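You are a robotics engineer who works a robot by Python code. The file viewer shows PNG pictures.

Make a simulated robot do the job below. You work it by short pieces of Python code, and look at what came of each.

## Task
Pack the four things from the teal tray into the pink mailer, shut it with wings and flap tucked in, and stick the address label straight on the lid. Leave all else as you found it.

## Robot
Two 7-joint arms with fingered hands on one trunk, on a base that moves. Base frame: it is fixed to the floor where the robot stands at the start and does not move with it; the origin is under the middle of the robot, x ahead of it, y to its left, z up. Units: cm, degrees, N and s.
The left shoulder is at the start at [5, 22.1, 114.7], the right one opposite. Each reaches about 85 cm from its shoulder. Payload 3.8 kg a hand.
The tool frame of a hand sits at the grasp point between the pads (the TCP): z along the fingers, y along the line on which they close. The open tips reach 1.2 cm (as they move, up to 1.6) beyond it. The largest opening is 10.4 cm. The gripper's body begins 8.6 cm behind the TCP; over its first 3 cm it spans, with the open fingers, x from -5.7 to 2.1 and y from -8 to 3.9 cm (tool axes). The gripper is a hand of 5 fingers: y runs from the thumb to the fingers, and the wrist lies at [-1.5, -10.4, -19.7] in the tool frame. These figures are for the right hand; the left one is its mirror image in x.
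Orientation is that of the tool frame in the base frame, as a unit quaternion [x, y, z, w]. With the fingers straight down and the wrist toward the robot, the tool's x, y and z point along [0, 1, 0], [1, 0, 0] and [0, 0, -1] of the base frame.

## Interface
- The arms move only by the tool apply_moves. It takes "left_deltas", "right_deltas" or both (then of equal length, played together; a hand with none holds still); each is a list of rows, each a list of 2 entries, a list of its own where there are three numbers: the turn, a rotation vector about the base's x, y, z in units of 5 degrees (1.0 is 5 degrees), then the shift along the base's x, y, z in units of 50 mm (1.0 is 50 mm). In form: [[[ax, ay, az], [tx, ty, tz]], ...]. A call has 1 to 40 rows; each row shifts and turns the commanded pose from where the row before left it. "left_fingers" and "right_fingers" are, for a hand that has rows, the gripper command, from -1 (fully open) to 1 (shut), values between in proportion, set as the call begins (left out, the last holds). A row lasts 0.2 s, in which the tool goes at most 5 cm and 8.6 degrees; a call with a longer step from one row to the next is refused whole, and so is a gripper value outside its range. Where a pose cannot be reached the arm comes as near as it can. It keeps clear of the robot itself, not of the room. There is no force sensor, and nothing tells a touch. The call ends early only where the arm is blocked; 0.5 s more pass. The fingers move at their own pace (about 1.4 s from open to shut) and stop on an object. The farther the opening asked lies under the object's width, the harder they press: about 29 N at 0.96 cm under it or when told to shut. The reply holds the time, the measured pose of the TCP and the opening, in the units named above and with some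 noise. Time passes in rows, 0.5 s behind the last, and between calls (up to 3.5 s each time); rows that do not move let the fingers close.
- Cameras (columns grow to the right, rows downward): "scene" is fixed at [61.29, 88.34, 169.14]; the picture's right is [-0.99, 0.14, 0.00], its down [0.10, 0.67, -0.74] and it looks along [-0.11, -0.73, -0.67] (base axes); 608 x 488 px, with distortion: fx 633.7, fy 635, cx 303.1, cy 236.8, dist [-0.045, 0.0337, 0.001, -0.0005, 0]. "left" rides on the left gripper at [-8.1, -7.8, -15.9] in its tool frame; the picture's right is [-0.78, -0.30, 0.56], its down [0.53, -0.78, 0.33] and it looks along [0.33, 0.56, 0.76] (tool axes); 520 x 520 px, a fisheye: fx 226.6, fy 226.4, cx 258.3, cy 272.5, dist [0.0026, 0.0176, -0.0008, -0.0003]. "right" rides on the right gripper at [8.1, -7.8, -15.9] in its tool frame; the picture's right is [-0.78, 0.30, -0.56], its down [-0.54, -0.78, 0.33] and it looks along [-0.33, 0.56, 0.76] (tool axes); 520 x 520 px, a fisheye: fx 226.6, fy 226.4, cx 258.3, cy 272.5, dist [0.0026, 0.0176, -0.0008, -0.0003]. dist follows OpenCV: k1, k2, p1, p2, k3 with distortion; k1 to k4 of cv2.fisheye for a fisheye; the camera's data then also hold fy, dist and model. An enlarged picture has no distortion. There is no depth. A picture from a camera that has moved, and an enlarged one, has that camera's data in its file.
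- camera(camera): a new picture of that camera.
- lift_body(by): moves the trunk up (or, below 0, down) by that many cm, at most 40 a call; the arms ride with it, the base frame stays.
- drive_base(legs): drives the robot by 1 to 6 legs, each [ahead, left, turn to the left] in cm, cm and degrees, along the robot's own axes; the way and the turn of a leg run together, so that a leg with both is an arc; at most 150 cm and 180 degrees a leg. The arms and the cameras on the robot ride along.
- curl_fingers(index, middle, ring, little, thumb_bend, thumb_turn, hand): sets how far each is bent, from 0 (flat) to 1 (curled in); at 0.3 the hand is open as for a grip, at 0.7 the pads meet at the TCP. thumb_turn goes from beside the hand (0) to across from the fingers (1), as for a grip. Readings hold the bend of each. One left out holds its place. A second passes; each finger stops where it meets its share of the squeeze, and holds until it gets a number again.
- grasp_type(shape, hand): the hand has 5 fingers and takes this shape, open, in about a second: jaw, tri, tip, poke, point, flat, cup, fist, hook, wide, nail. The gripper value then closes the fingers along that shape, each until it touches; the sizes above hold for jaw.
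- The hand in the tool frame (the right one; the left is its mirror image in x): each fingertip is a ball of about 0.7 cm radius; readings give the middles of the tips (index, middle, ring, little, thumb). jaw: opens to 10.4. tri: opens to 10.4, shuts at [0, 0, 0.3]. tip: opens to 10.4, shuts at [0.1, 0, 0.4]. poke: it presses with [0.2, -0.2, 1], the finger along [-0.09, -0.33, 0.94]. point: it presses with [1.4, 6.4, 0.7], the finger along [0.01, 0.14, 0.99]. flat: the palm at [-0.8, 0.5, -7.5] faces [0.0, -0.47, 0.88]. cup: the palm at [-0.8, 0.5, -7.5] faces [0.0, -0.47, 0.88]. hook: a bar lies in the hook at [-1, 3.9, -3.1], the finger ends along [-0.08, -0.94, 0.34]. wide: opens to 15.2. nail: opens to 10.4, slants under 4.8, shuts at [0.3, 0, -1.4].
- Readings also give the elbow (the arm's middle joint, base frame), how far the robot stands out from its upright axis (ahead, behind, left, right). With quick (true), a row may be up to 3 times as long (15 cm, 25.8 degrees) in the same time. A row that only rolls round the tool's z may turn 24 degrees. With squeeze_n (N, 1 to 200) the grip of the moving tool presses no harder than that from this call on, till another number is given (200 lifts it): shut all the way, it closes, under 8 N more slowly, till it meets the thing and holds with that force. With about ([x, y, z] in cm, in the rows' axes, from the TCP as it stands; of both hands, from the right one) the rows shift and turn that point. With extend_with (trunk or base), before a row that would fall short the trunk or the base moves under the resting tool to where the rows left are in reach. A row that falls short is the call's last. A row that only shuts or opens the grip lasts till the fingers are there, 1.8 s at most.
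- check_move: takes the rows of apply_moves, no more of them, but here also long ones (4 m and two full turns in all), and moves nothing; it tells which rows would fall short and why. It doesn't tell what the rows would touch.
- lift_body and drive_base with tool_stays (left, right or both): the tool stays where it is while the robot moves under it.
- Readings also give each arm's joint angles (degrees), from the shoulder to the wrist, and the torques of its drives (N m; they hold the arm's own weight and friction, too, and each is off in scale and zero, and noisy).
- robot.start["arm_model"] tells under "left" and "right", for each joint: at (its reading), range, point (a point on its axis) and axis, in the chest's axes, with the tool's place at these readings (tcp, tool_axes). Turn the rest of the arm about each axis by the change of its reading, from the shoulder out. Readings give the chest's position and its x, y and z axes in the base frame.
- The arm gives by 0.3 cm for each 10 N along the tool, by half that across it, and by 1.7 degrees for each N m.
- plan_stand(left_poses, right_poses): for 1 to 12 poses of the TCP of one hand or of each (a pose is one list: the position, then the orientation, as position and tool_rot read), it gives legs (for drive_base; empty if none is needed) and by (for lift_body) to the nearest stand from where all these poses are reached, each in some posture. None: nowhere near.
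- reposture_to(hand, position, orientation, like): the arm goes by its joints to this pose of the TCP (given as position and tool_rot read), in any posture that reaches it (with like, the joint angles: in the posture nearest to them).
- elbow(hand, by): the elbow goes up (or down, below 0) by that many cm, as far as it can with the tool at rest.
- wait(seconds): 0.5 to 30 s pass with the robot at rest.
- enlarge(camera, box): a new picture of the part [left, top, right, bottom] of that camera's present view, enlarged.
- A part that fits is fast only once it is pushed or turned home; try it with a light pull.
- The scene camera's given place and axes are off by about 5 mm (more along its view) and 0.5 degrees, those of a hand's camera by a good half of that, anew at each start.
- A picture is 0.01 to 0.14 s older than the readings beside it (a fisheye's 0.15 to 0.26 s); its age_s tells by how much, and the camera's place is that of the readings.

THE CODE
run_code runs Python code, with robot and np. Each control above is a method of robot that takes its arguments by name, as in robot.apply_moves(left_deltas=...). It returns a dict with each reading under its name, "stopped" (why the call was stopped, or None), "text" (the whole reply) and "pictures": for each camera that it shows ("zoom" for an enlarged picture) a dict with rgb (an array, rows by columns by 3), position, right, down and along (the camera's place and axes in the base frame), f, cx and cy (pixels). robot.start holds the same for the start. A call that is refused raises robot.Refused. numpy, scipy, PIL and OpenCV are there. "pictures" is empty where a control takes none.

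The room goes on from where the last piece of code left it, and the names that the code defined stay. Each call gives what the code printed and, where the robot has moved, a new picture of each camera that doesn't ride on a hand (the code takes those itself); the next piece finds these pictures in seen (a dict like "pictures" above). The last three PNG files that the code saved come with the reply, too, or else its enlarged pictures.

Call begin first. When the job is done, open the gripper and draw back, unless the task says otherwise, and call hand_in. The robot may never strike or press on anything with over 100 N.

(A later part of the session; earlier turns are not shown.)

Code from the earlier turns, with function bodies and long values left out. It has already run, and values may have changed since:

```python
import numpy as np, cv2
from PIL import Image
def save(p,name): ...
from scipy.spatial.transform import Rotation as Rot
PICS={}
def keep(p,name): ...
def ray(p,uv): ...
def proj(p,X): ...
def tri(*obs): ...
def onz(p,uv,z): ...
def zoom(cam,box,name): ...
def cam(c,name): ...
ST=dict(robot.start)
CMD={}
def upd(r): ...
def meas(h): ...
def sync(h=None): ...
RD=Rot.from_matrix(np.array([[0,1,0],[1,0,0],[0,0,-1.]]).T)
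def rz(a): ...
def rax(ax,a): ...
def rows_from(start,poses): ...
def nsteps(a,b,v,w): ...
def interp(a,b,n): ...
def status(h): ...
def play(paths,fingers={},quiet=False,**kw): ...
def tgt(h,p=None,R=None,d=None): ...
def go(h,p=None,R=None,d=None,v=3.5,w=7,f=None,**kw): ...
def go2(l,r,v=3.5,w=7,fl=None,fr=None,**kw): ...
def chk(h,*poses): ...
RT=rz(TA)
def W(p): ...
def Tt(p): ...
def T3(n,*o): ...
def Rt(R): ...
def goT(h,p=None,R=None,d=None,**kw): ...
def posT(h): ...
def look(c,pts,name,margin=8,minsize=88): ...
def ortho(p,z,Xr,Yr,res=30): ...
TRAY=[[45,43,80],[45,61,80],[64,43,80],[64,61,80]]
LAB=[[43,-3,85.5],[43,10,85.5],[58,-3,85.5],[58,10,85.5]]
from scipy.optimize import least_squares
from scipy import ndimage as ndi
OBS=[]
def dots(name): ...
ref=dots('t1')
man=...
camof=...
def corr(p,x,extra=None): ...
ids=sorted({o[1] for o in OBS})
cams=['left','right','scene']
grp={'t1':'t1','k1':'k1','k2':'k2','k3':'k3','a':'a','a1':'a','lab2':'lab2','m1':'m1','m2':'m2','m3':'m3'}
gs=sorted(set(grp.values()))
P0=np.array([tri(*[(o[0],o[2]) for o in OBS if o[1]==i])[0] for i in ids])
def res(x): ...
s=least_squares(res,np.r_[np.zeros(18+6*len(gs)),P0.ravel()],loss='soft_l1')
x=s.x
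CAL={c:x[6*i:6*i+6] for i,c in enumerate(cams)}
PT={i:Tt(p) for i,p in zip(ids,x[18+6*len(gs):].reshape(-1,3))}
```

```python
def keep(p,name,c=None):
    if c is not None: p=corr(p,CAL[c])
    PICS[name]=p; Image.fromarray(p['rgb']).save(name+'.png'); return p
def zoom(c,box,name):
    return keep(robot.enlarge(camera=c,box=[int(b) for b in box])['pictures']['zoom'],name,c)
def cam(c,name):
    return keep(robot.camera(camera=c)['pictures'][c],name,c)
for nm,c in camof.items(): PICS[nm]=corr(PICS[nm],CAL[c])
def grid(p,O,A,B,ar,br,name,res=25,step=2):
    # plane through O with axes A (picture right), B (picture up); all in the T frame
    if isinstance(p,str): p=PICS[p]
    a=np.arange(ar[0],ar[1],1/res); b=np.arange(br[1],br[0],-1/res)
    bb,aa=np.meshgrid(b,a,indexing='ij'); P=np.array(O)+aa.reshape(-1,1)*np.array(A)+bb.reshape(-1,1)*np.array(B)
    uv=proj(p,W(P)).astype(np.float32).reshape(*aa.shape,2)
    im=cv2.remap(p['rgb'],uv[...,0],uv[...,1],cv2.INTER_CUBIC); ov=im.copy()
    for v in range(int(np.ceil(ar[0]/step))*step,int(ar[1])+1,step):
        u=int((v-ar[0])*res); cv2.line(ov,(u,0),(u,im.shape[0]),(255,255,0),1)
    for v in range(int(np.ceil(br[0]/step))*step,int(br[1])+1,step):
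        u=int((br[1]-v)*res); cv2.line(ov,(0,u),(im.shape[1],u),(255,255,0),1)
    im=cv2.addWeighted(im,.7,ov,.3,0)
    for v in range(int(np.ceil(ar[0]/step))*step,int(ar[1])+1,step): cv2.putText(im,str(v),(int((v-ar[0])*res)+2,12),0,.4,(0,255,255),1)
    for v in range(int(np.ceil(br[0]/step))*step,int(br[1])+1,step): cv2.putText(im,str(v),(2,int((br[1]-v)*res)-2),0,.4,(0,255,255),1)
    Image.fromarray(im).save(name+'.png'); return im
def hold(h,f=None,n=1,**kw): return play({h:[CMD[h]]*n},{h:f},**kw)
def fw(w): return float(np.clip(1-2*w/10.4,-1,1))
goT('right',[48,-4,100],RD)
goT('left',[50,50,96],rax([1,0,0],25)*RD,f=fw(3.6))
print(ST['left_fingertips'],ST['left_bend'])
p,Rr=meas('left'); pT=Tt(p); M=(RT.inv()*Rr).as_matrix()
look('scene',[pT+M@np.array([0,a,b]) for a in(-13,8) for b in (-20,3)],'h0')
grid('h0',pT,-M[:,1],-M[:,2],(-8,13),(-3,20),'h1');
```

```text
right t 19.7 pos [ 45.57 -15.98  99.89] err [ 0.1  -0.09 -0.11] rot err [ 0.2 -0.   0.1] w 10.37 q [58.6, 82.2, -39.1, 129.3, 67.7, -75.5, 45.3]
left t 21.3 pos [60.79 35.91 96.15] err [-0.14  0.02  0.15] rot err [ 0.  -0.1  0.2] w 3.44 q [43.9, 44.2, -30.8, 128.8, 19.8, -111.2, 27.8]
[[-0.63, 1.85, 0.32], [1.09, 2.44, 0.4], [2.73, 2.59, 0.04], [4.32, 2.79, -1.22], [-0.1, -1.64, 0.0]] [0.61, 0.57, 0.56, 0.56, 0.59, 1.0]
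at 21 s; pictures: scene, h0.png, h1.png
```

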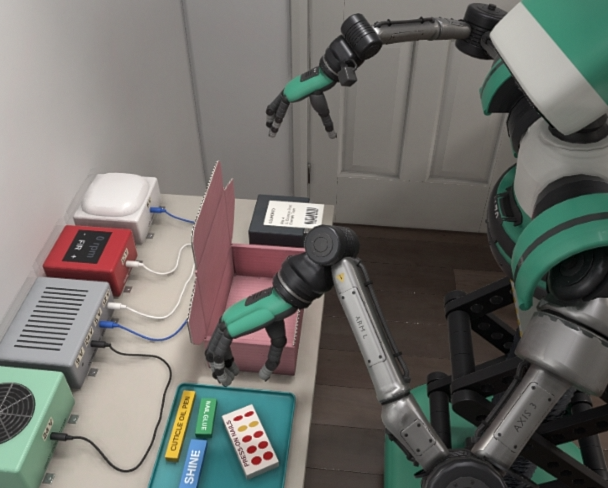

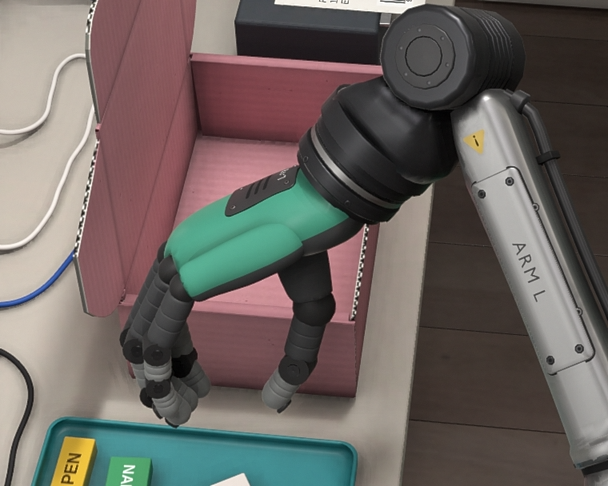

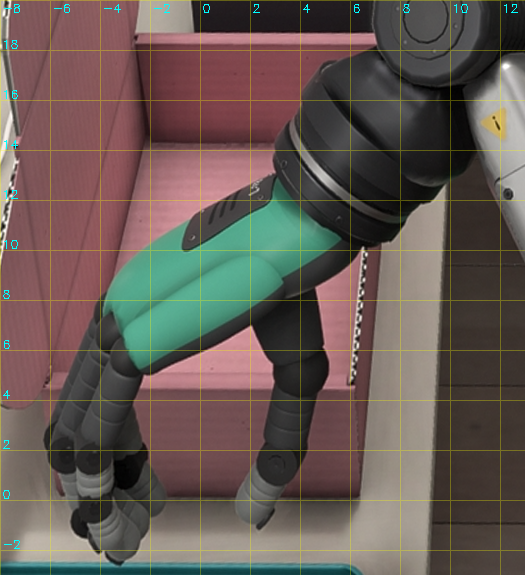

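```python
r=upd(robot.wait(seconds=0.5)); print(ST['left_fingertips'],ST['left_bend'],ST['left_grip_width'])
Rn=rz(30.5)*RD
goT('left',[50.64,50.9,88],Rn,f=fw(7.4))
r=upd(robot.wait(seconds=0.5));print(ST['left_fingertips'],ST['left_bend'],ST['left_grip_width'])
goT('left',[50.64,50.9,83],Rn,v=2)
look('left',[[45,44,80],[45,58,80],[57,44,80],[57,58,80],[55,55,86],[45,47,86]],'g1')
look('scene',[[44,44,78],[44,58,78],[60,44,78],[60,58,78],[50,50,92]],'g2');
```

```text
[[-0.62, 2.48, 0.38], [1.09, 2.44, 0.4], [2.73, 2.59, 0.04], [4.32, 2.79, -1.22], [0.0, -2.58, 0.26]] [0.56, 0.56, 0.56, 0.56, 0.56, 1.0] 3.67
left t 23.3 pos [61.98 36.83 88.13] err [0.21 0.23 0.13] rot err [-0.3  0.2  0. ] w 7.38 q [25.4, 38.9, -17.8, 124.5, 14.5, -103.1, 57.0]
[[-0.6, 4.33, 0.33], [1.07, 4.35, 0.39], [2.84, 4.49, -0.03], [4.28, 4.64, -1.48], [0.0, -4.48, 0.35]] [0.42, 0.42, 0.41, 0.42, 0.42, 0.99] 7.38
left t 24.9 pos [61.99 36.88 83.12] err [0.22 0.28 0.12] rot err [-0.1  0.2 -0.2] w 7.39 q [19.8, 38.8, -19.5, 121.5, 10.7, -95.4, 58.8]
at 25 s; pictures: scene, g1.png, g2.png
```

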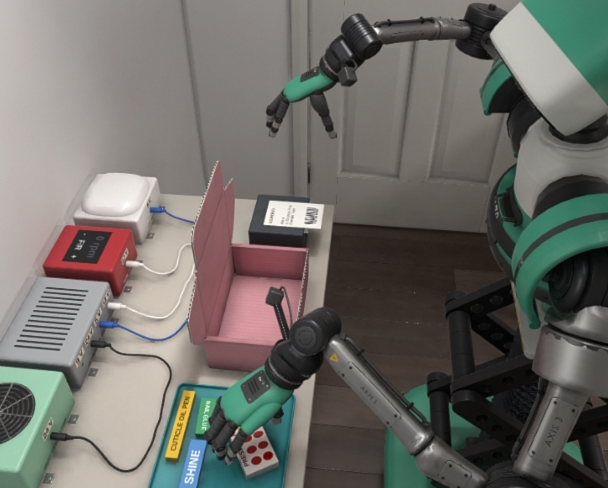

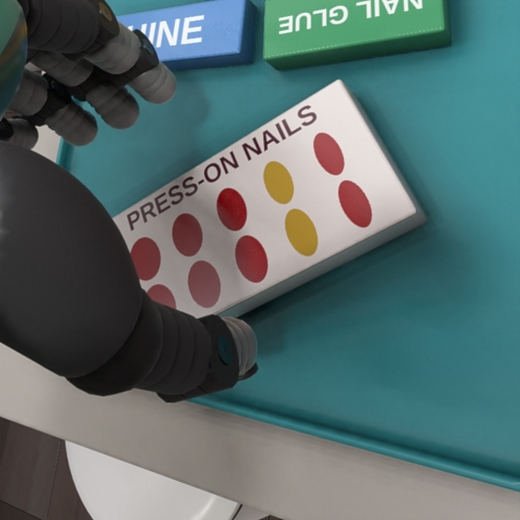

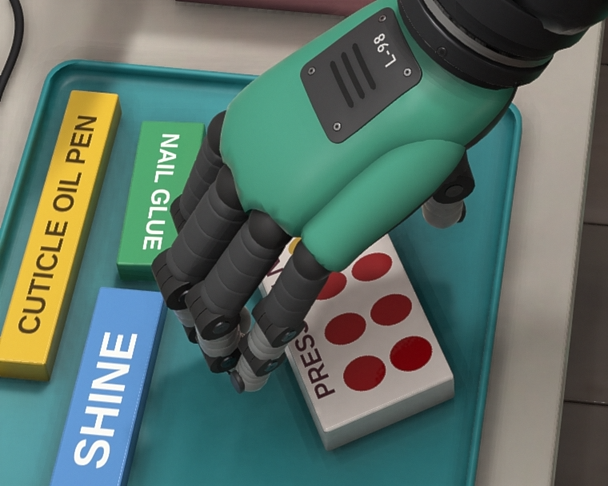

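```python
print(Tt(onz('g1',(417,213),79.8)),PT['n0'],Tt(onz('g1',(339,79),79.8)),PT['n1'])
def tipsT(h):
    p,Rr=meas(h); return Tt(p+Rr.apply(np.array(ST[h+'_fingertips'])))
print(tipsT('left'),proj(PICS['g1'],W(tipsT('left'))).round(),proj(PICS['g2'],W(tipsT('left'))).round())
goT('left',[50.55,50.6,79.6],Rn,v=1.2)
hold('left',1.0,n=1,squeeze_n=10); hold('left',n=2); print(ST['left_fingertips'])
goT('left',d=[0,0,4],v=1.2)
look('scene',[[44,44,78],[44,58,78],[60,44,78],[60,58,78],[50,50,92]],'g2');cam('left','g1');
```

```text
[51.26 44.71 79.8 ] [51.21 44.78 79.88] [55.65 47.32 79.8 ] [55.64 47.37 79.81]
[[54.82 52.9  82.77]
 [53.99 54.35 82.71]
 [53.31 55.81 83.11]
 [52.63 57.27 84.58]
 [46.91 48.96 82.79]] [[153.  83.]
 [118. 107.]
 [ 77. 123.]
 [ 16. 130.]
 [225. 343.]] [[212. 283.]
 [226. 321.]
 [236. 354.]
 [243. 373.]
 [436. 208.]]
left t 26.0 pos [61.78 36.61 79.7 ] err [0.17 0.28 0.1 ] rot err [ 0.1  0.1 -0.3] w 7.39 q [16.8, 38.1, -21.3, 119.0, 7.6, -90.6, 60.5]
left t 27.9 pos [61.83 36.57 79.68] err [0.22 0.24 0.08] rot err [-0.1  0.1 -0.3] w 4.54 q [16.9, 38.0, -21.4, 118.9, 7.6, -90.6, 60.5]
left t 28.4 pos [61.83 36.57 79.68] err [0.22 0.24 0.08] rot err [-0.1  0.1 -0.3] w 4.53 q [16.9, 38.0, -21.4, 118.9, 7.6, -90.6, 60.5]
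[[-0.66, 2.88, 0.44], [1.12, 2.79, 0.4], [2.78, 2.79, 0.04], [4.14, 2.5, -1.21], [-0.07, -3.3, 0.25]]
left t 29.6 pos [61.7  36.51 83.8 ] err [0.09 0.18 0.2 ] rot err [-0.1  0.1 -0.3] w 4.52 q [20.4, 38.6, -19.9, 122.3, 10.7, -96.7, 59.1]
at 30 s; pictures: scene, g2.png, g1.png
```

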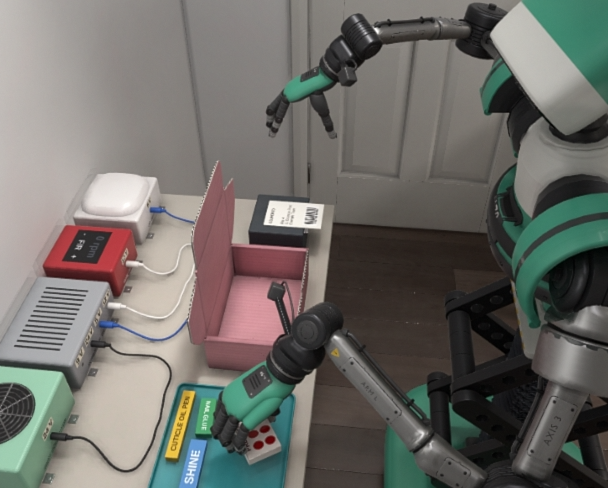

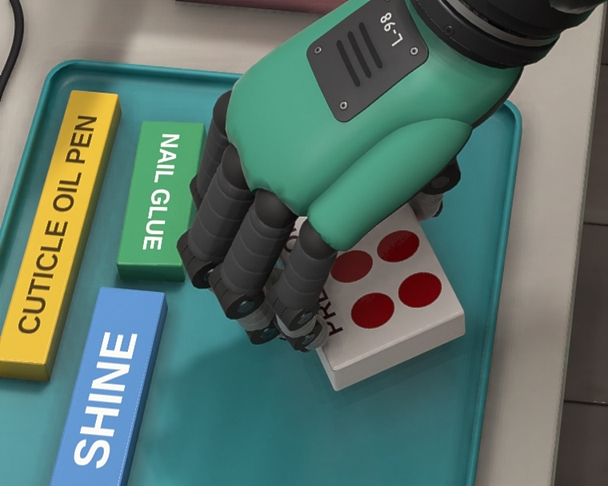

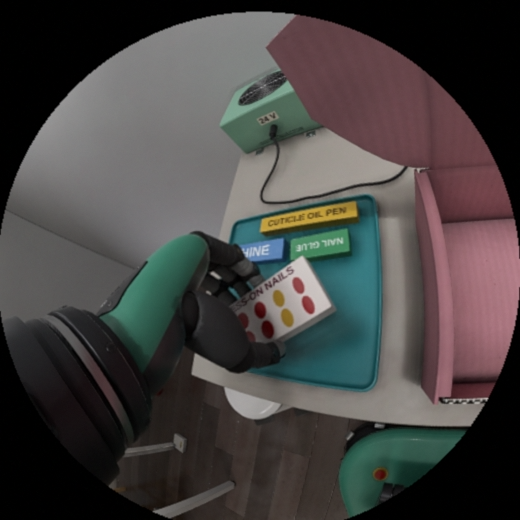

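```python
goT('left',[50,48,92],rz(15)*RD)
goT('left',[51,25.4,92],RD)
T3('FL top',('a1',(43,399)),('c1',(439,352)))
T3('BL top',('a1',(28,245)),('c1',(168,328)))
T3('BR top',('a1',(298,122)),('c1',(249,43)))
T3('floor BR',('a1',(294,189)),('c1',(258,137)))
T3('FR top',('m1',(27,203)),('m3',(89,44)),('a1',(414,318)))
look('left',[[44,13,86],[44,37,86],[61,13,86],[61,37,86]],'g1')
look('scene',[[44,13,78],[44,37,78],[62,13,86],[62,37,78],[52,25,105]],'g2');
```

```text
left t 30.7 pos [60.49 34.   92.23] err [0.06 0.05 0.23] rot err [0.2 0.  0.1] w 4.52 q [29.2, 39.6, -16.9, 128.7, 23.4, -103.0, 46.3]
left t 32.5 pos [55.87 12.3  92.01] err [0.13 0.48 0.01] rot err [ 0.1  0.1 -0.2] w 4.52 q [47.6, 13.4, -45.3, 114.4, 11.7, -106.4, 49.3]
FL top T [45.18 36.75 85.64] [0.08, 0.08]
BL top T [59.99 36.74 85.74] [0.06, 0.06]
BR top T [59.77 14.   85.98] [0.01, 0.01]
floor BR T [59.67 14.65 78.1 ] [0.02, 0.02]
FR top T [44.81 13.86 86.53] [0.03, 0.09, 0.06]
at 32 s; pictures: scene, g1.png, g2.png
```

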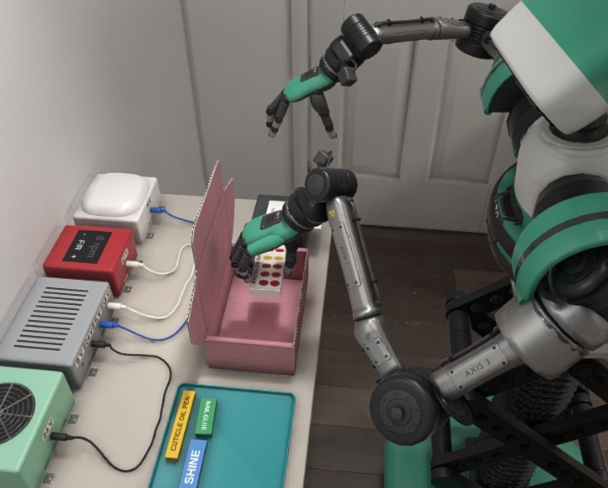

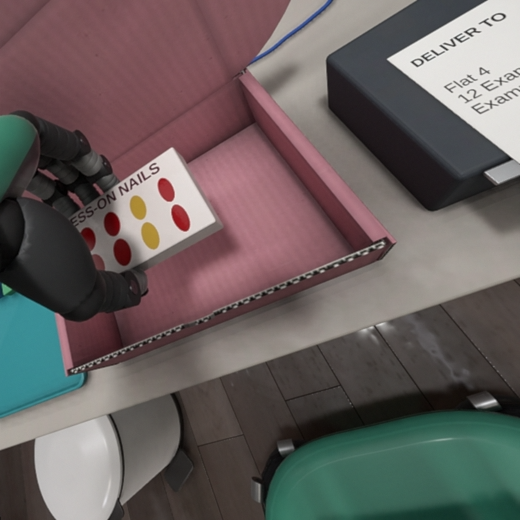

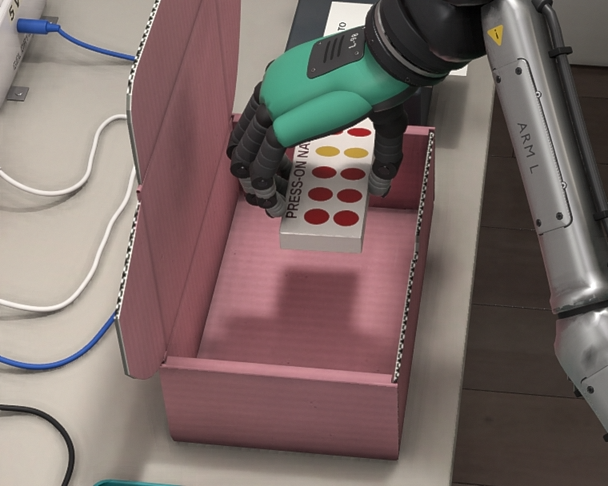

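```python
goT('left',[52.2,25.1,90],RD)
goT('left',[52.2,25.1,82],RD,v=2)
look('scene',[[44,13,78],[44,37,78],[62,13,86],[62,37,78],[52,25,95]],'g2')
goT('left',[52.2,25.1,79.6],RD,v=0.8)
print(ST['left_joint torques'])
hold('left',fw(6.3),n=3)
look('left',[[44,13,86],[44,37,86],[61,13,86],[61,37,86]],'g1')
goT('left',[52.0,25.1,84],RD,v=1.5)
goT('left',[51,25.1,93],RD)
look('scene',[[44,13,78],[44,37,78],[62,13,86],[62,37,78],[52,25,95]],'g3');
```

```text
left t 33.2 pos [56.84 11.51 90.08] err [0.02 0.28 0.08] rot err [ 0.   0.2 -0.3] w 4.51 q [46.7, 13.3, -46.2, 111.1, 10.6, -102.4, 49.3]
left t 34.5 pos [56.94 11.38 82.17] err [0.12 0.15 0.17] rot err [ 0.   0.2 -0.2] w 4.51 q [40.2, 16.2, -50.3, 106.8, 6.5, -91.1, 52.2]
left t 35.5 pos [56.86 11.51 79.58] err [ 0.04  0.28 -0.02] rot err [ 0.   0.2 -0.3] w 4.51 q [38.3, 16.7, -51.2, 104.9, 5.0, -87.7, 53.0]
[11.15, -1.8, 5.36, 4.99, -0.68, 0.27, -0.01]
left t 37.1 pos [56.85 11.5  79.63] err [0.03 0.27 0.03] rot err [-0.1 -0.1 -0.1] w 6.4 q [38.3, 16.7, -51.2, 105.0, 5.0, -87.7, 53.0]
left t 38.1 pos [56.74 11.5  83.99] err [ 0.11  0.22 -0.01] rot err [-0.1 -0.1 -0.1] w 6.4 q [41.8, 16.2, -49.6, 108.7, 7.8, -94.0, 51.9]
left t 39.2 pos [55.86 11.78 93.2 ] err [0.2  0.25 0.2 ] rot err [-0.1 -0.1 -0.1] w 6.4 q [48.9, 12.2, -45.0, 114.1, 11.9, -107.8, 49.1]
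at 39 s; pictures: scene, g2.png, g1.png, g3.png
```

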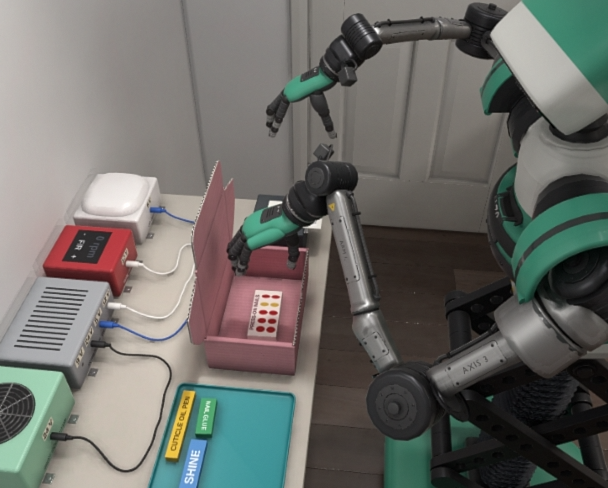

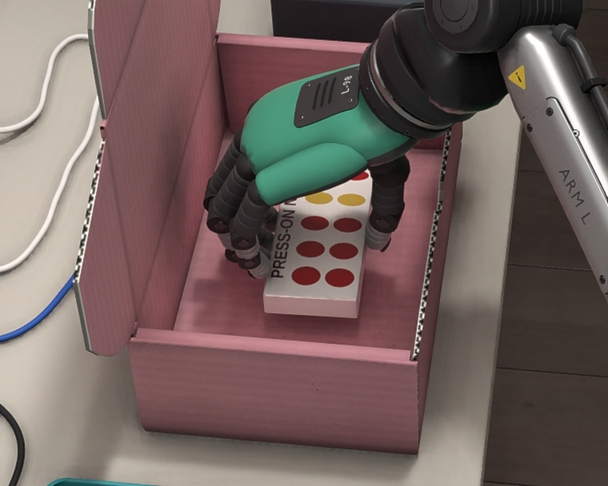

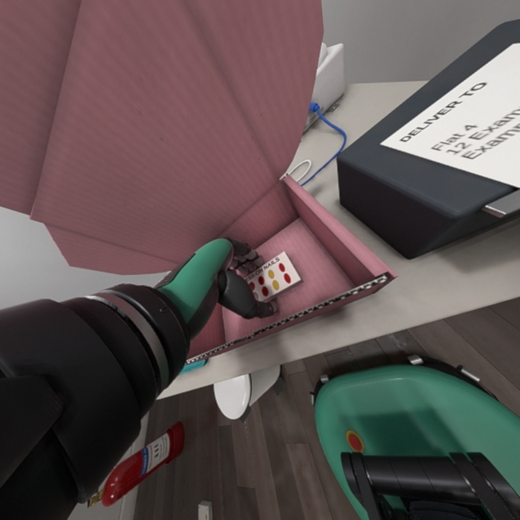

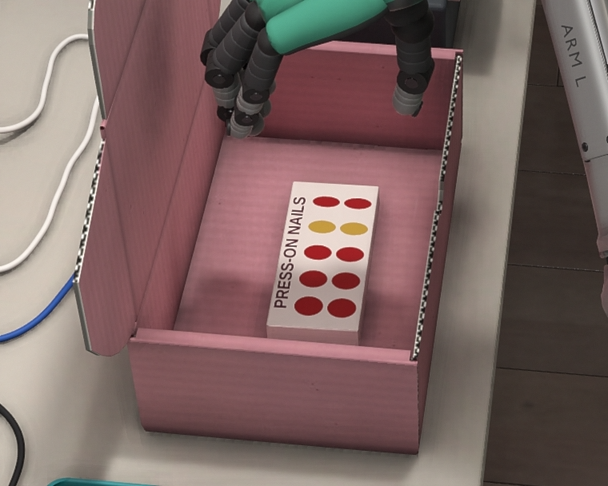

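```python
print([Tt(onz('g3',uv,79.7)) for uv in [(293,182),(378,185),(359,331),(267,326)]])
CMD['left']=(CMD['left'][0]+np.array([.12,.25,.1]),rz(-0.2)*CMD['left'][1])
goT('left',[51,45,93],RD,f=fw(4.2))
goT('left',[58.5,56.7,86],RD)
goT('left',[58.5,56.7,81.8],RD,v=1.5)
print(tipsT('left'))
look('left',[[55,50,80],[55,62,80],[65,50,80],[65,62,80],[55,55,84]],'g1')
look('scene',[[52,44,78],[52,62,78],[66,44,78],[66,62,78],[58,55,88]],'g2');
```

```text
[array([54.6 , 19.67, 79.7 ]), array([49.47, 19.39, 79.7 ]), array([49.14, 30.49, 79.7 ]), array([54.33, 30.65, 79.7 ])]
left t 41.0 pos [60.42 30.65 93.12] err [-0.22 -0.15  0.12] rot err [-0.1 -0.1 -0.2] w 4.26 q [32.4, 38.5, -18.0, 126.9, 31.1, -98.1, 35.3]
left t 42.6 pos [70.79 40.46 86.07] err [-0.04  0.21  0.07] rot err [-0.1 -0.1 -0.2] w 4.26 q [28.8, 43.1, -11.0, 103.2, 37.4, -76.7, 17.7]
left t 43.7 pos [70.97 40.21 81.84] err [ 0.14 -0.04  0.04] rot err [-0.1 -0.1 -0.2] w 4.26 q [25.5, 41.6, -12.3, 100.3, 34.9, -70.9, 17.2]
[[61.44 56.09 81.45]
 [61.5  57.75 81.48]
 [61.61 59.44 81.82]
 [61.68 60.94 83.03]
 [55.75 56.69 81.57]]
at 44 s; pictures: scene, g1.png, g2.png
```

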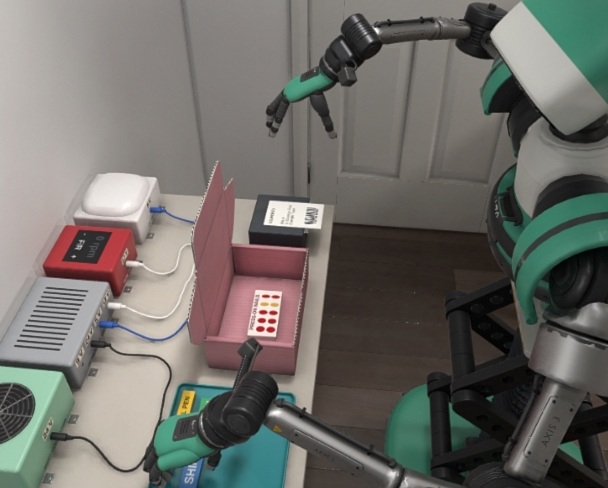

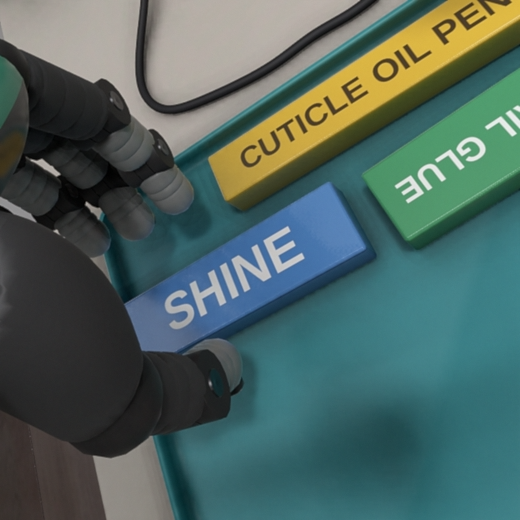

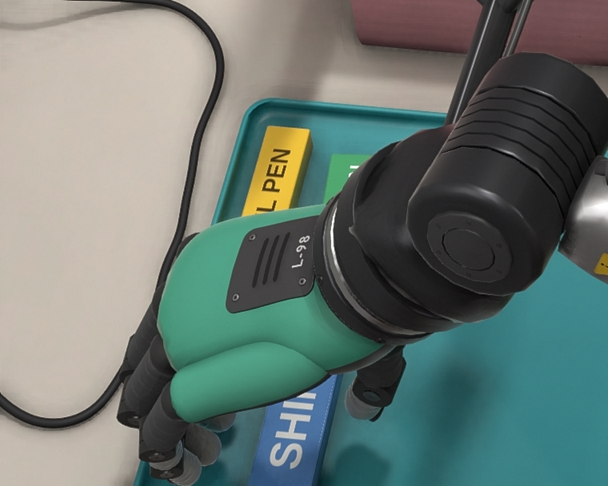

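```python
T3('sh top',('g1',(331,181)),('c',(184,297)),('k2',(124,190)))
T3('sh top',('g1',(369,247)),('c',(241,301)),('k2',(163,192)))
T3('sh bot',('g1',(376,258)),('k2',(169,194)),('t1',(199,258)))
goT('left',[58.45,56.7,79.35],RD,v=1)
hold('left',1.0,n=1,squeeze_n=8); hold('left',n=2); print(ST['left_fingertips'])
goT('left',d=[0,0,4],v=1.2)
look('left',[[55,50,82],[55,62,82],[65,50,82],[65,62,82],[55,55,84]],'g1')
look('scene',[[52,44,78],[52,62,78],[66,44,78],[66,62,78],[58,55,88]],'g2');
```

```text
sh top T [59.85 51.53 79.17] [0.11, 0.06, 0.12]
sh top T [57.33 51.46 79.14] [0.09, 0.07, 0.1]
sh bot T [57.28 51.63 78.46] [0.17, 0.06, 0.22]
left t 44.7 pos [70.92 40.12 79.54] err [ 0.14 -0.14  0.19] rot err [-0.2 -0.1 -0.2] w 4.26 q [23.8, 40.7, -12.9, 98.7, 33.5, -67.7, 17.0]
left t 45.4 pos [70.93 40.09 79.57] err [ 0.15 -0.17  0.22] rot err [-0.2 -0.1 -0.1] w 3.06 q [23.9, 40.7, -12.9, 98.7, 33.5, -67.8, 17.0]
left t 46.3 pos [70.88 40.14 79.58] err [ 0.1  -0.12  0.23] rot err [-0.2 -0.1 -0.2] w 1.86 q [23.8, 40.8, -12.9, 98.8, 33.6, -67.8, 17.0]
[[-0.65, 1.66, 0.4], [1.07, 1.54, 0.4], [2.88, 1.28, 0.15], [4.34, 1.18, -1.21], [-0.07, -2.1, 0.32]]
left t 47.5 pos [70.76 40.1  83.39] err [-0.02 -0.16  0.04] rot err [-0.1 -0.1 -0.1] w 1.78 q [26.6, 42.8, -12.4, 101.8, 36.0, -72.8, 18.1]
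at 48 s; pictures: scene, g1.png, g2.png
```

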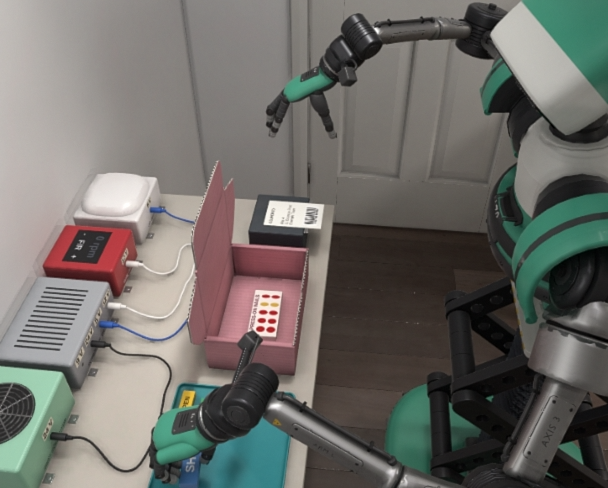

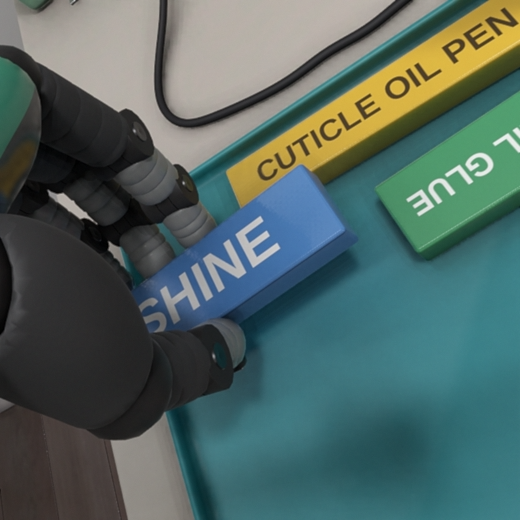

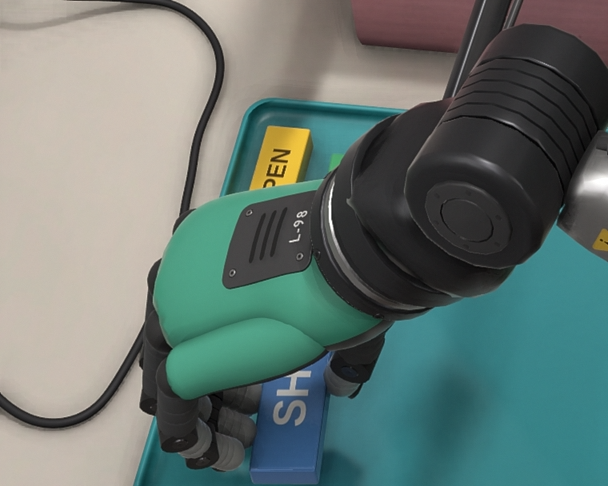

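```python
goT('left',[52,52,92],rz(-30)*RD)
goT('left',[50,42,92],rz(-85)*RD)
goT('left',[51,22.5,92],rz(-85)*RD)
goT('left',[52.5,22.5,87],rz(-85)*RD,v=2)
look('scene',[[44,13,78],[44,37,78],[62,13,86],[62,37,78],[52,25,115]],'g2');cam('left','g1');
```

```text
left t 49.0 pos [63.42 37.4  92.06] err [0.06 0.08 0.06] rot err [0.  0.  0.3] w 1.82 q [26.1, 51.4, -5.8, 115.1, 62.6, -80.6, -3.1]
left t 51.0 pos [58.78 27.95 91.93] err [-0.14 -0.19 -0.07] rot err [-0.1 -0.1 -0.1] w 1.8 q [44.7, 40.2, -22.6, 102.4, 83.4, -94.6, -47.1]
left t 52.8 pos [55.1   8.98 91.99] err [ 0.09 -0.03 -0.01] rot err [-0.1  0.   0.1] w 1.82 q [56.4, 17.0, -40.3, 94.5, 67.9, -88.6, -31.9]
left t 54.0 pos [56.58  8.6  86.99] err [ 0.12 -0.04 -0.01] rot err [-0.1  0.   0.1] w 1.83 q [53.7, 16.5, -41.9, 88.7, 66.1, -83.5, -37.8]
at 54 s; pictures: scene, g2.png, g1.png
```

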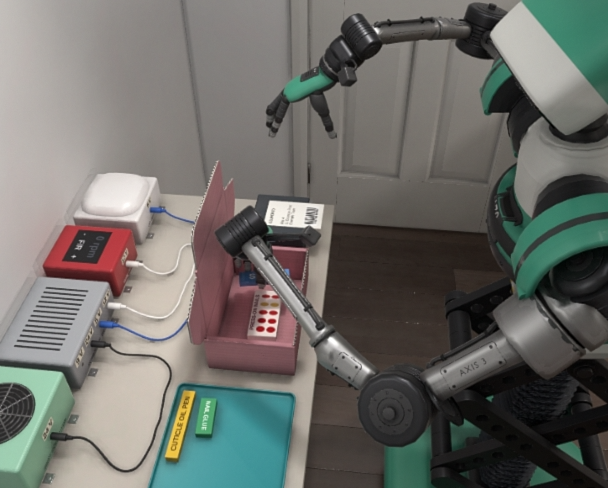

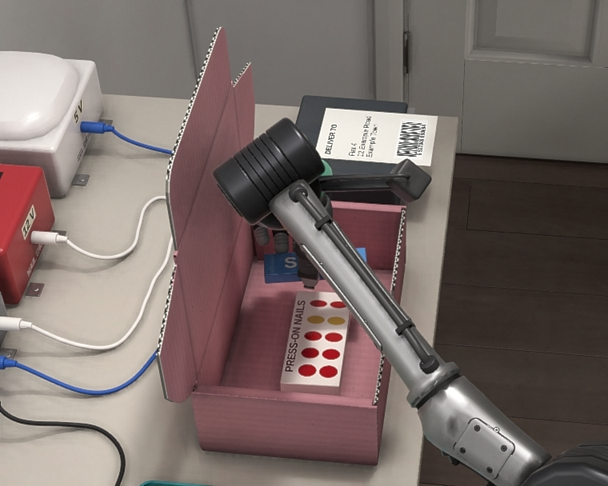

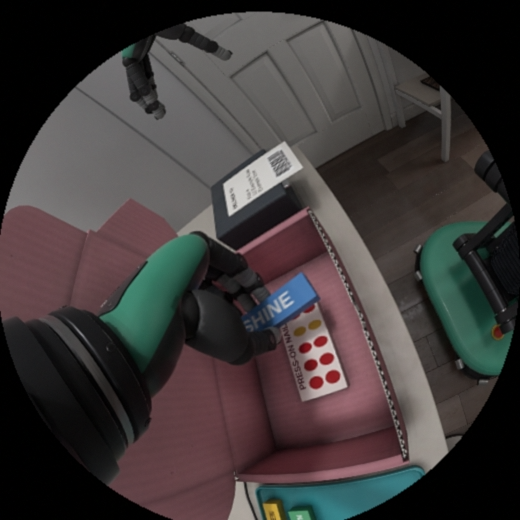

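```python
goT('left',[53.5,22.3,85],rz(-86)*RD,v=2)
goT('left',[53.5,22.3,82],v=1.5)
goT('left',[53.5,22.3,80.95],v=0.6)
hold('left',fw(4.0),n=3)
look('left',[[46,18,80],[46,32,80],[59,18,80],[59,32,80]],'g1')
goT('left',[53.2,22.3,84],v=1.2)
goT('left',[51,24,93])
look('left',[[45,14,80],[45,36,80],[59,14,80],[59,36,80]],'g2')
goT('left',[50,48,93])
look('scene',[[44,13,78],[44,37,78],[62,13,86],[62,37,78],[52,25,95]],'g3');
```

```text
left t 54.8 pos [57.39  8.15 85.21] err [ 0.01 -0.04  0.21] rot err [0.  0.1 0.3] w 1.83 q [53.6, 15.3, -42.6, 84.4, 66.1, -81.8, -41.3]
left t 55.6 pos [57.31  8.08 81.93] err [-0.07 -0.11 -0.07] rot err [0.1 0.1 0.3] w 1.83 q [51.3, 15.2, -43.6, 82.3, 65.0, -78.7, -43.9]
left t 56.4 pos [57.33  8.07 81.1 ] err [-0.05 -0.12  0.15] rot err [0.  0.1 0.3] w 1.77 q [50.7, 15.0, -43.8, 81.6, 64.8, -77.8, -44.7]
left t 58.5 pos [57.38  8.02 80.99] err [ 0.   -0.17  0.04] rot err [0.2 0.1 0.3] w 4.36 q [50.8, 15.0, -44.0, 81.5, 64.6, -77.8, -44.6]
left t 59.8 pos [57.04  8.15 84.01] err [-0.05 -0.12  0.01] rot err [0.1 0.1 0.3] w 4.14 q [52.3, 15.6, -42.9, 84.7, 65.4, -80.8, -41.8]
left t 60.8 pos [55.13 10.39 93.04] err [-0.25 -0.08  0.04] rot err [-0.1  0.1  0.4] w 4.14 q [56.6, 18.5, -38.7, 96.0, 69.7, -90.5, -32.3]
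left t 62.7 pos [60.43 33.89 92.81] err [ 0.   -0.06 -0.19] rot err [0.  0.  0.3] w 4.14 q [43.5, 45.6, -17.4, 98.5, 88.5, -97.9, -54.2]
at 63 s; pictures: scene, g1.png, g2.png, g3.png
```

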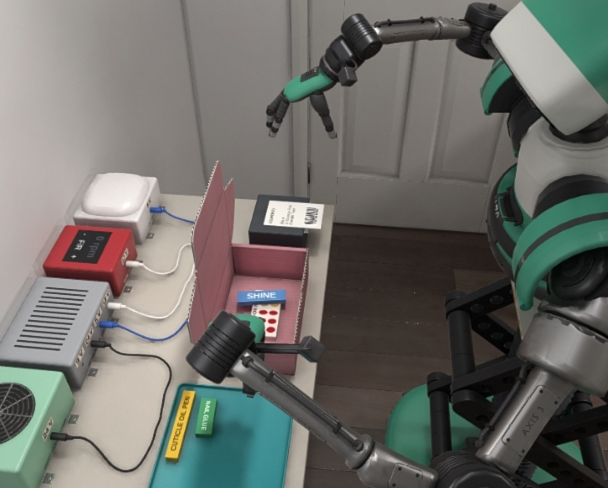

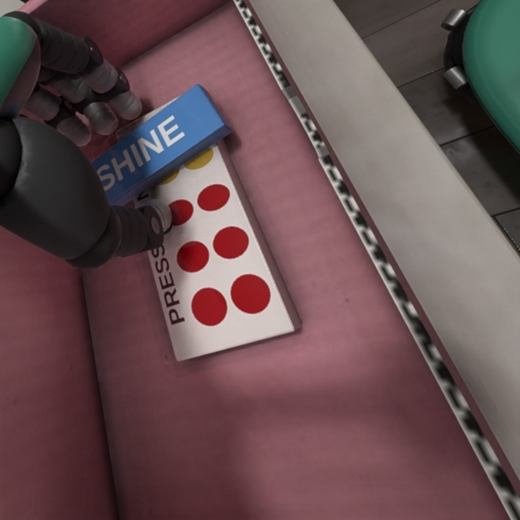

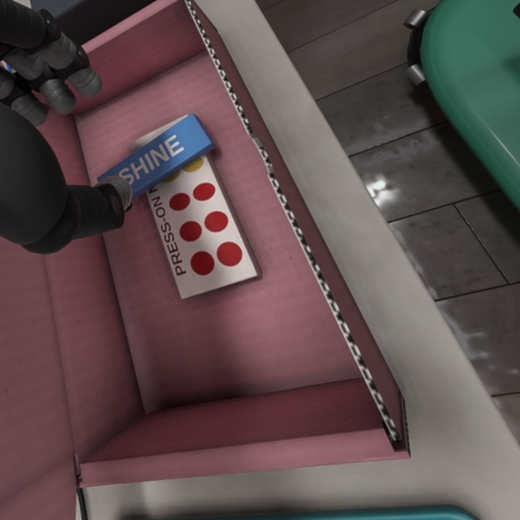

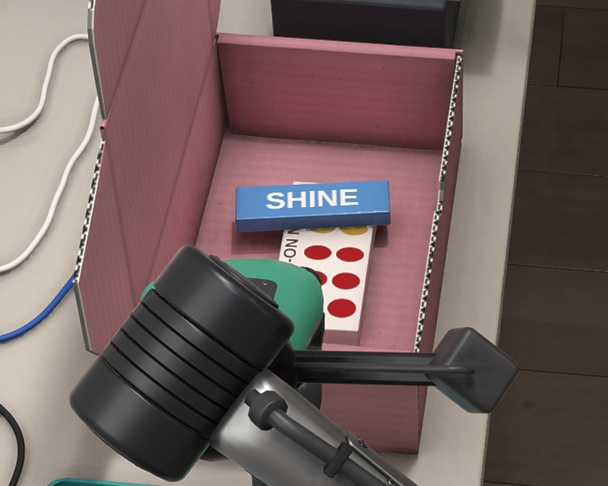

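```python
print([Tt(onz('g3',uv,81.0)) for uv in [(236,186),(388,180),(389,209),(236,216)]])
upd(robot.grasp_type(shape='tri',hand='left')); print(ST['left_fingertips'],ST['left_bend'])
Rg=rz(-86.4)*RD
goT('left',[51,50,83],Rg,f=fw(7.6))
print(ST['left_fingertips'],ST['left_bend'])
look('left',[[52,40,80],[52,56,80],[66,40,80],[66,56,80]],'g1')
goT('left',[58.0,47.5,82],Rg,v=2)
print(tipsT('left'))
look('left',[[53,40,80],[53,54,80],[64,40,80],[64,54,80]],'g2')
look('scene',[[52,38,78],[52,56,78],[66,38,78],[66,56,78],[58,45,95]],'g3');
```

```text
[array([57.64, 21.5 , 81.  ]), array([48.76, 20.12, 81.  ]), array([48.41, 22.4 , 81.  ]), array([57.23, 23.83, 81.  ])]
[[-0.99, 5.58, 0.44], [0.88, 5.9, 0.43], [2.57, -0.7, -5.2], [3.66, -0.85, -5.71], [0.06, -5.86, 0.15]] [0.31, 0.3, 0.93, 0.93, 0.33, 0.98]
left t 64.8 pos [61.92 35.72 82.69] err [ 0.03  0.08 -0.31] rot err [0.  0.3 0.3] w 7.74 q [35.8, 44.3, -19.4, 89.9, 84.2, -90.2, -67.4]
[[-0.98, 4.52, 0.44], [0.83, 4.49, 0.39], [2.55, -0.74, -5.6], [3.67, -0.84, -6.17], [0.07, -4.71, 0.3]] [0.41, 0.41, 0.95, 0.96, 0.39, 0.99]
left t 66.1 pos [68.25 31.46 81.72] err [ 0.2  -0.   -0.28] rot err [0.2 0.4 0.1] w 7.49 q [50.8, 33.0, -26.8, 69.1, 78.2, -90.5, -73.0]
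[[57.51 42.97 81.28]
 [59.32 43.12 81.32]
 [60.71 48.42 87.21]
 [61.86 48.62 87.86]
 [57.95 52.17 81.42]]
at 66 s; pictures: scene, g1.png, g2.png, g3.png
```

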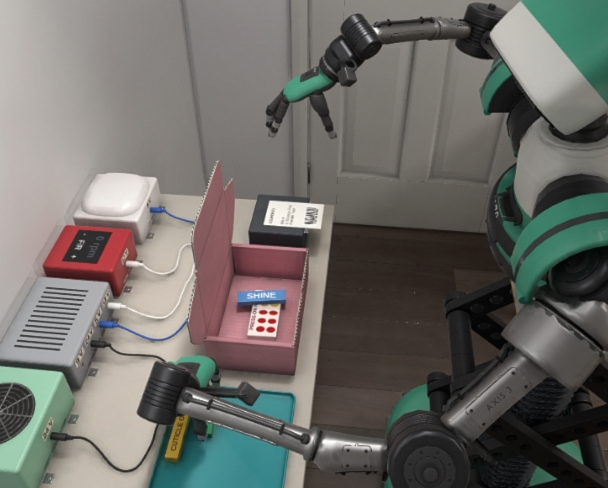

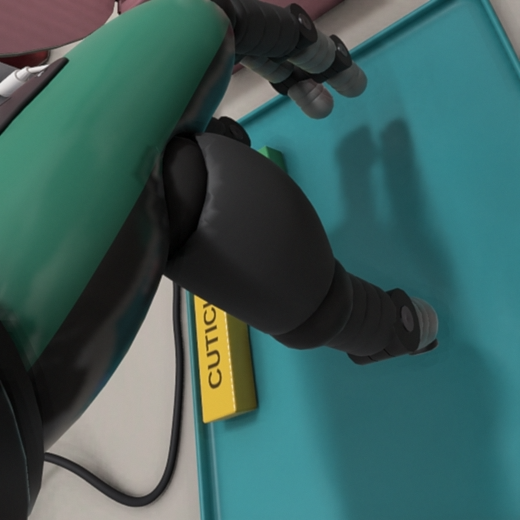

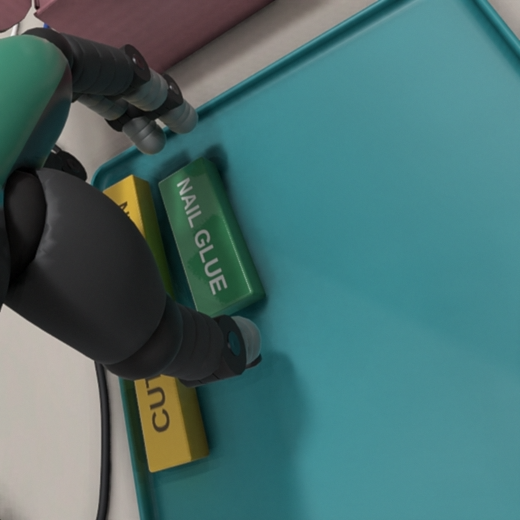

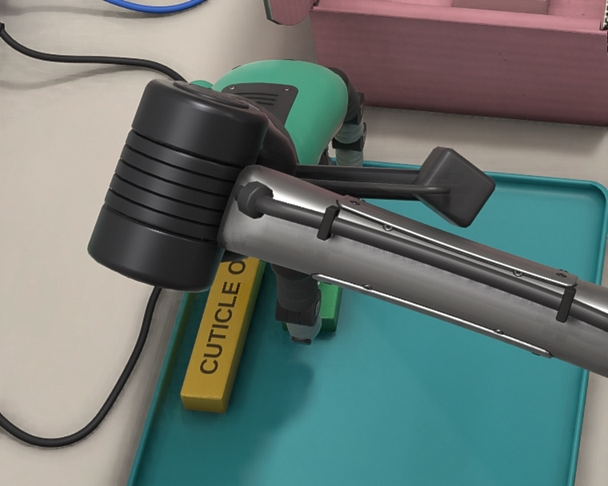

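```python
print([Tt(onz('g2',uv,79.6)) for uv in [(158,181),(200,157),(253,294)]])
goT('left',[58.0,47.35,79.8],Rg,v=0.8)
hold('left',1.0,n=1,squeeze_n=8); hold('left',n=3); print(ST['left_fingertips']); zg=ST['left_position'][2]
goT('left',d=[0,0,2.8],v=1)
look('left',[[53,40,82],[53,54,82],[64,40,82],[64,54,82]],'g1')
goT('left',[51,50,84],v=2)
look('scene',[[46,38,78],[46,56,78],[66,38,78],[66,56,78],[58,45,95]],'g3');
```

```text
[array([60.31, 43.91, 79.6 ]), array([57.89, 43.86, 79.6 ]), array([57.42, 50.23, 79.6 ])]
left t 67.1 pos [68.08 31.34 79.6 ] err [ 0.07  0.02 -0.2 ] rot err [0.1 0.2 0.3] w 7.49 q [49.4, 32.4, -27.1, 67.6, 77.5, -88.5, -74.9]
left t 68.2 pos [68.09 31.33 79.63] err [ 0.08  0.01 -0.17] rot err [0.1 0.2 0.3] w 6.15 q [49.4, 32.4, -27.1, 67.6, 77.5, -88.4, -74.9]
left t 68.9 pos [68.09 31.33 79.62] err [ 0.08  0.01 -0.18] rot err [0.1 0.2 0.3] w 6.02 q [49.4, 32.4, -27.1, 67.6, 77.5, -88.4, -74.9]
[[-0.9, 3.86, 0.42], [0.91, 3.87, 0.43], [2.48, -0.68, -6.34], [3.58, -0.82, -6.78], [0.01, -3.73, 0.26]]
left t 69.9 pos [67.95 31.23 82.59] err [-0.06 -0.09 -0.01] rot err [0.1 0.1 0.3] w 6.02 q [50.8, 33.3, -26.4, 70.7, 78.2, -91.0, -71.7]
left t 71.0 pos [61.81 35.55 84.13] err [-0.08 -0.09  0.13] rot err [0.  0.  0.2] w 6.02 q [36.4, 44.2, -18.5, 91.1, 84.2, -91.5, -66.0]
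at 71 s; pictures: scene, g1.png, g3.png
```

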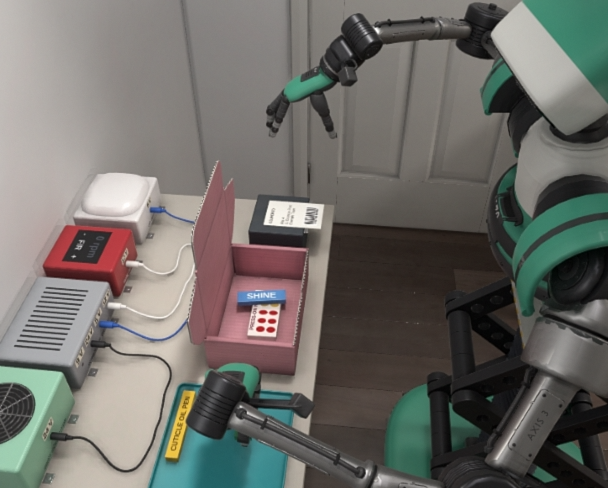

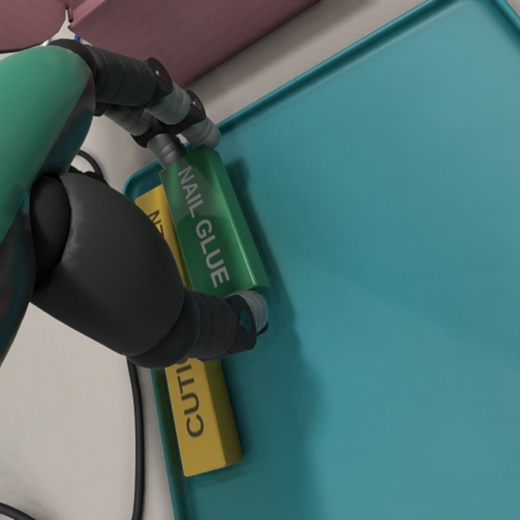

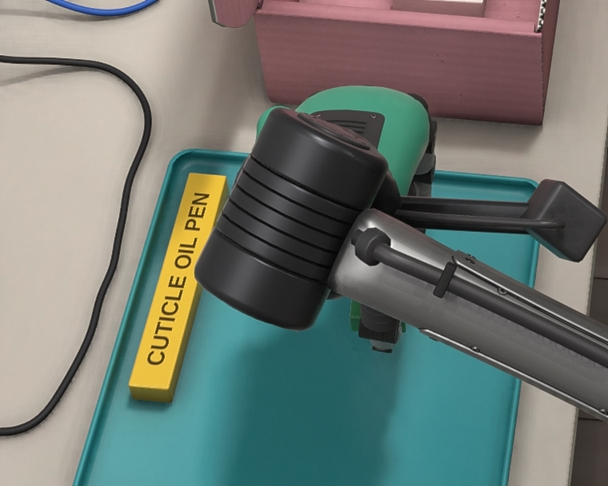

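```python
goT('left',[50,50,92])
goT('left',[50,45,92],RD)
goT('left',[51.2,28,92],RD)
goT('left',[52.2,28,87],RD,v=2)
goT('left',[52.2,28,82.5],RD,v=1.5)
look('scene',[[44,13,78],[44,37,78],[62,13,86],[62,37,78],[52,25,95]],'g2')
goT('left',[52.2,28,81.1],v=0.6)
hold('left',fw(7.3),n=3)
look('left',[[46,18,80],[46,32,80],[59,18,80],[59,32,80]],'g1')
goT('left',[52.1,28,84],v=1.2)
goT('left',[51,28,93])
goT('left',[51,48,93])
look('scene',[[44,13,78],[44,37,78],[62,13,86],[62,37,78],[52,25,95]],'g3');
```

```text
left t 72.2 pos [60.96 35.63 92.04] err [ 0.03 -0.26  0.04] rot err [0.2 0.2 0.3] w 6.02 q [42.2, 46.4, -15.9, 96.5, 88.7, -98.7, -57.6]
left t 75.2 pos [59.42 31.02 92.08] err [-0.25 -0.03  0.08] rot err [-0.  -0.2  0.3] w 6.01 q [31.1, 43.2, -20.4, 128.9, 32.2, -95.3, 39.7]
left t 76.7 pos [56.59 14.05 91.86] err [ 0.01 -0.24 -0.14] rot err [ 0.2 -0.   0.3] w 6.02 q [47.7, 17.5, -44.7, 116.2, 14.4, -105.5, 49.8]
left t 77.9 pos [57.59 14.03 86.97] err [ 0.04 -0.01 -0.03] rot err [0.  0.  0.1] w 5.98 q [44.1, 19.9, -47.4, 112.8, 12.4, -97.4, 51.2]
left t 78.9 pos [57.46 13.99 82.4 ] err [-0.09 -0.05 -0.1 ] rot err [0.  0.  0.1] w 5.98 q [40.1, 21.0, -49.4, 110.2, 9.3, -91.0, 52.5]
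left t 79.8 pos [57.32 14.01 81.17] err [-0.23 -0.03  0.07] rot err [0.  0.  0.1] w 5.99 q [39.1, 21.1, -49.9, 109.0, 8.4, -89.0, 52.8]
left t 81.6 pos [57.45 14.   81.07] err [-0.1  -0.04 -0.03] rot err [0.  0.  0.1] w 7.32 q [39.0, 21.1, -49.9, 108.9, 8.3, -89.0, 52.9]
left t 82.7 pos [57.32 13.98 84.06] err [-0.13 -0.08  0.06] rot err [0.  0.  0.1] w 7.32 q [41.0, 20.4, -48.4, 111.3, 9.9, -93.4, 51.7]
left t 83.7 pos [56.43 14.35 92.93] err [ 0.04  0.01 -0.07] rot err [0.  0.  0.1] w 7.32 q [48.6, 17.5, -44.1, 117.2, 15.4, -107.0, 49.8]
left t 85.5 pos [61.57 33.44 93.31] err [ 0.18 -0.26  0.31] rot err [0.  0.  0.1] w 7.32 q [31.0, 44.8, -15.4, 126.1, 36.2, -94.1, 35.1]
at 85 s; pictures: scene, g2.png, g1.png, g3.png
```

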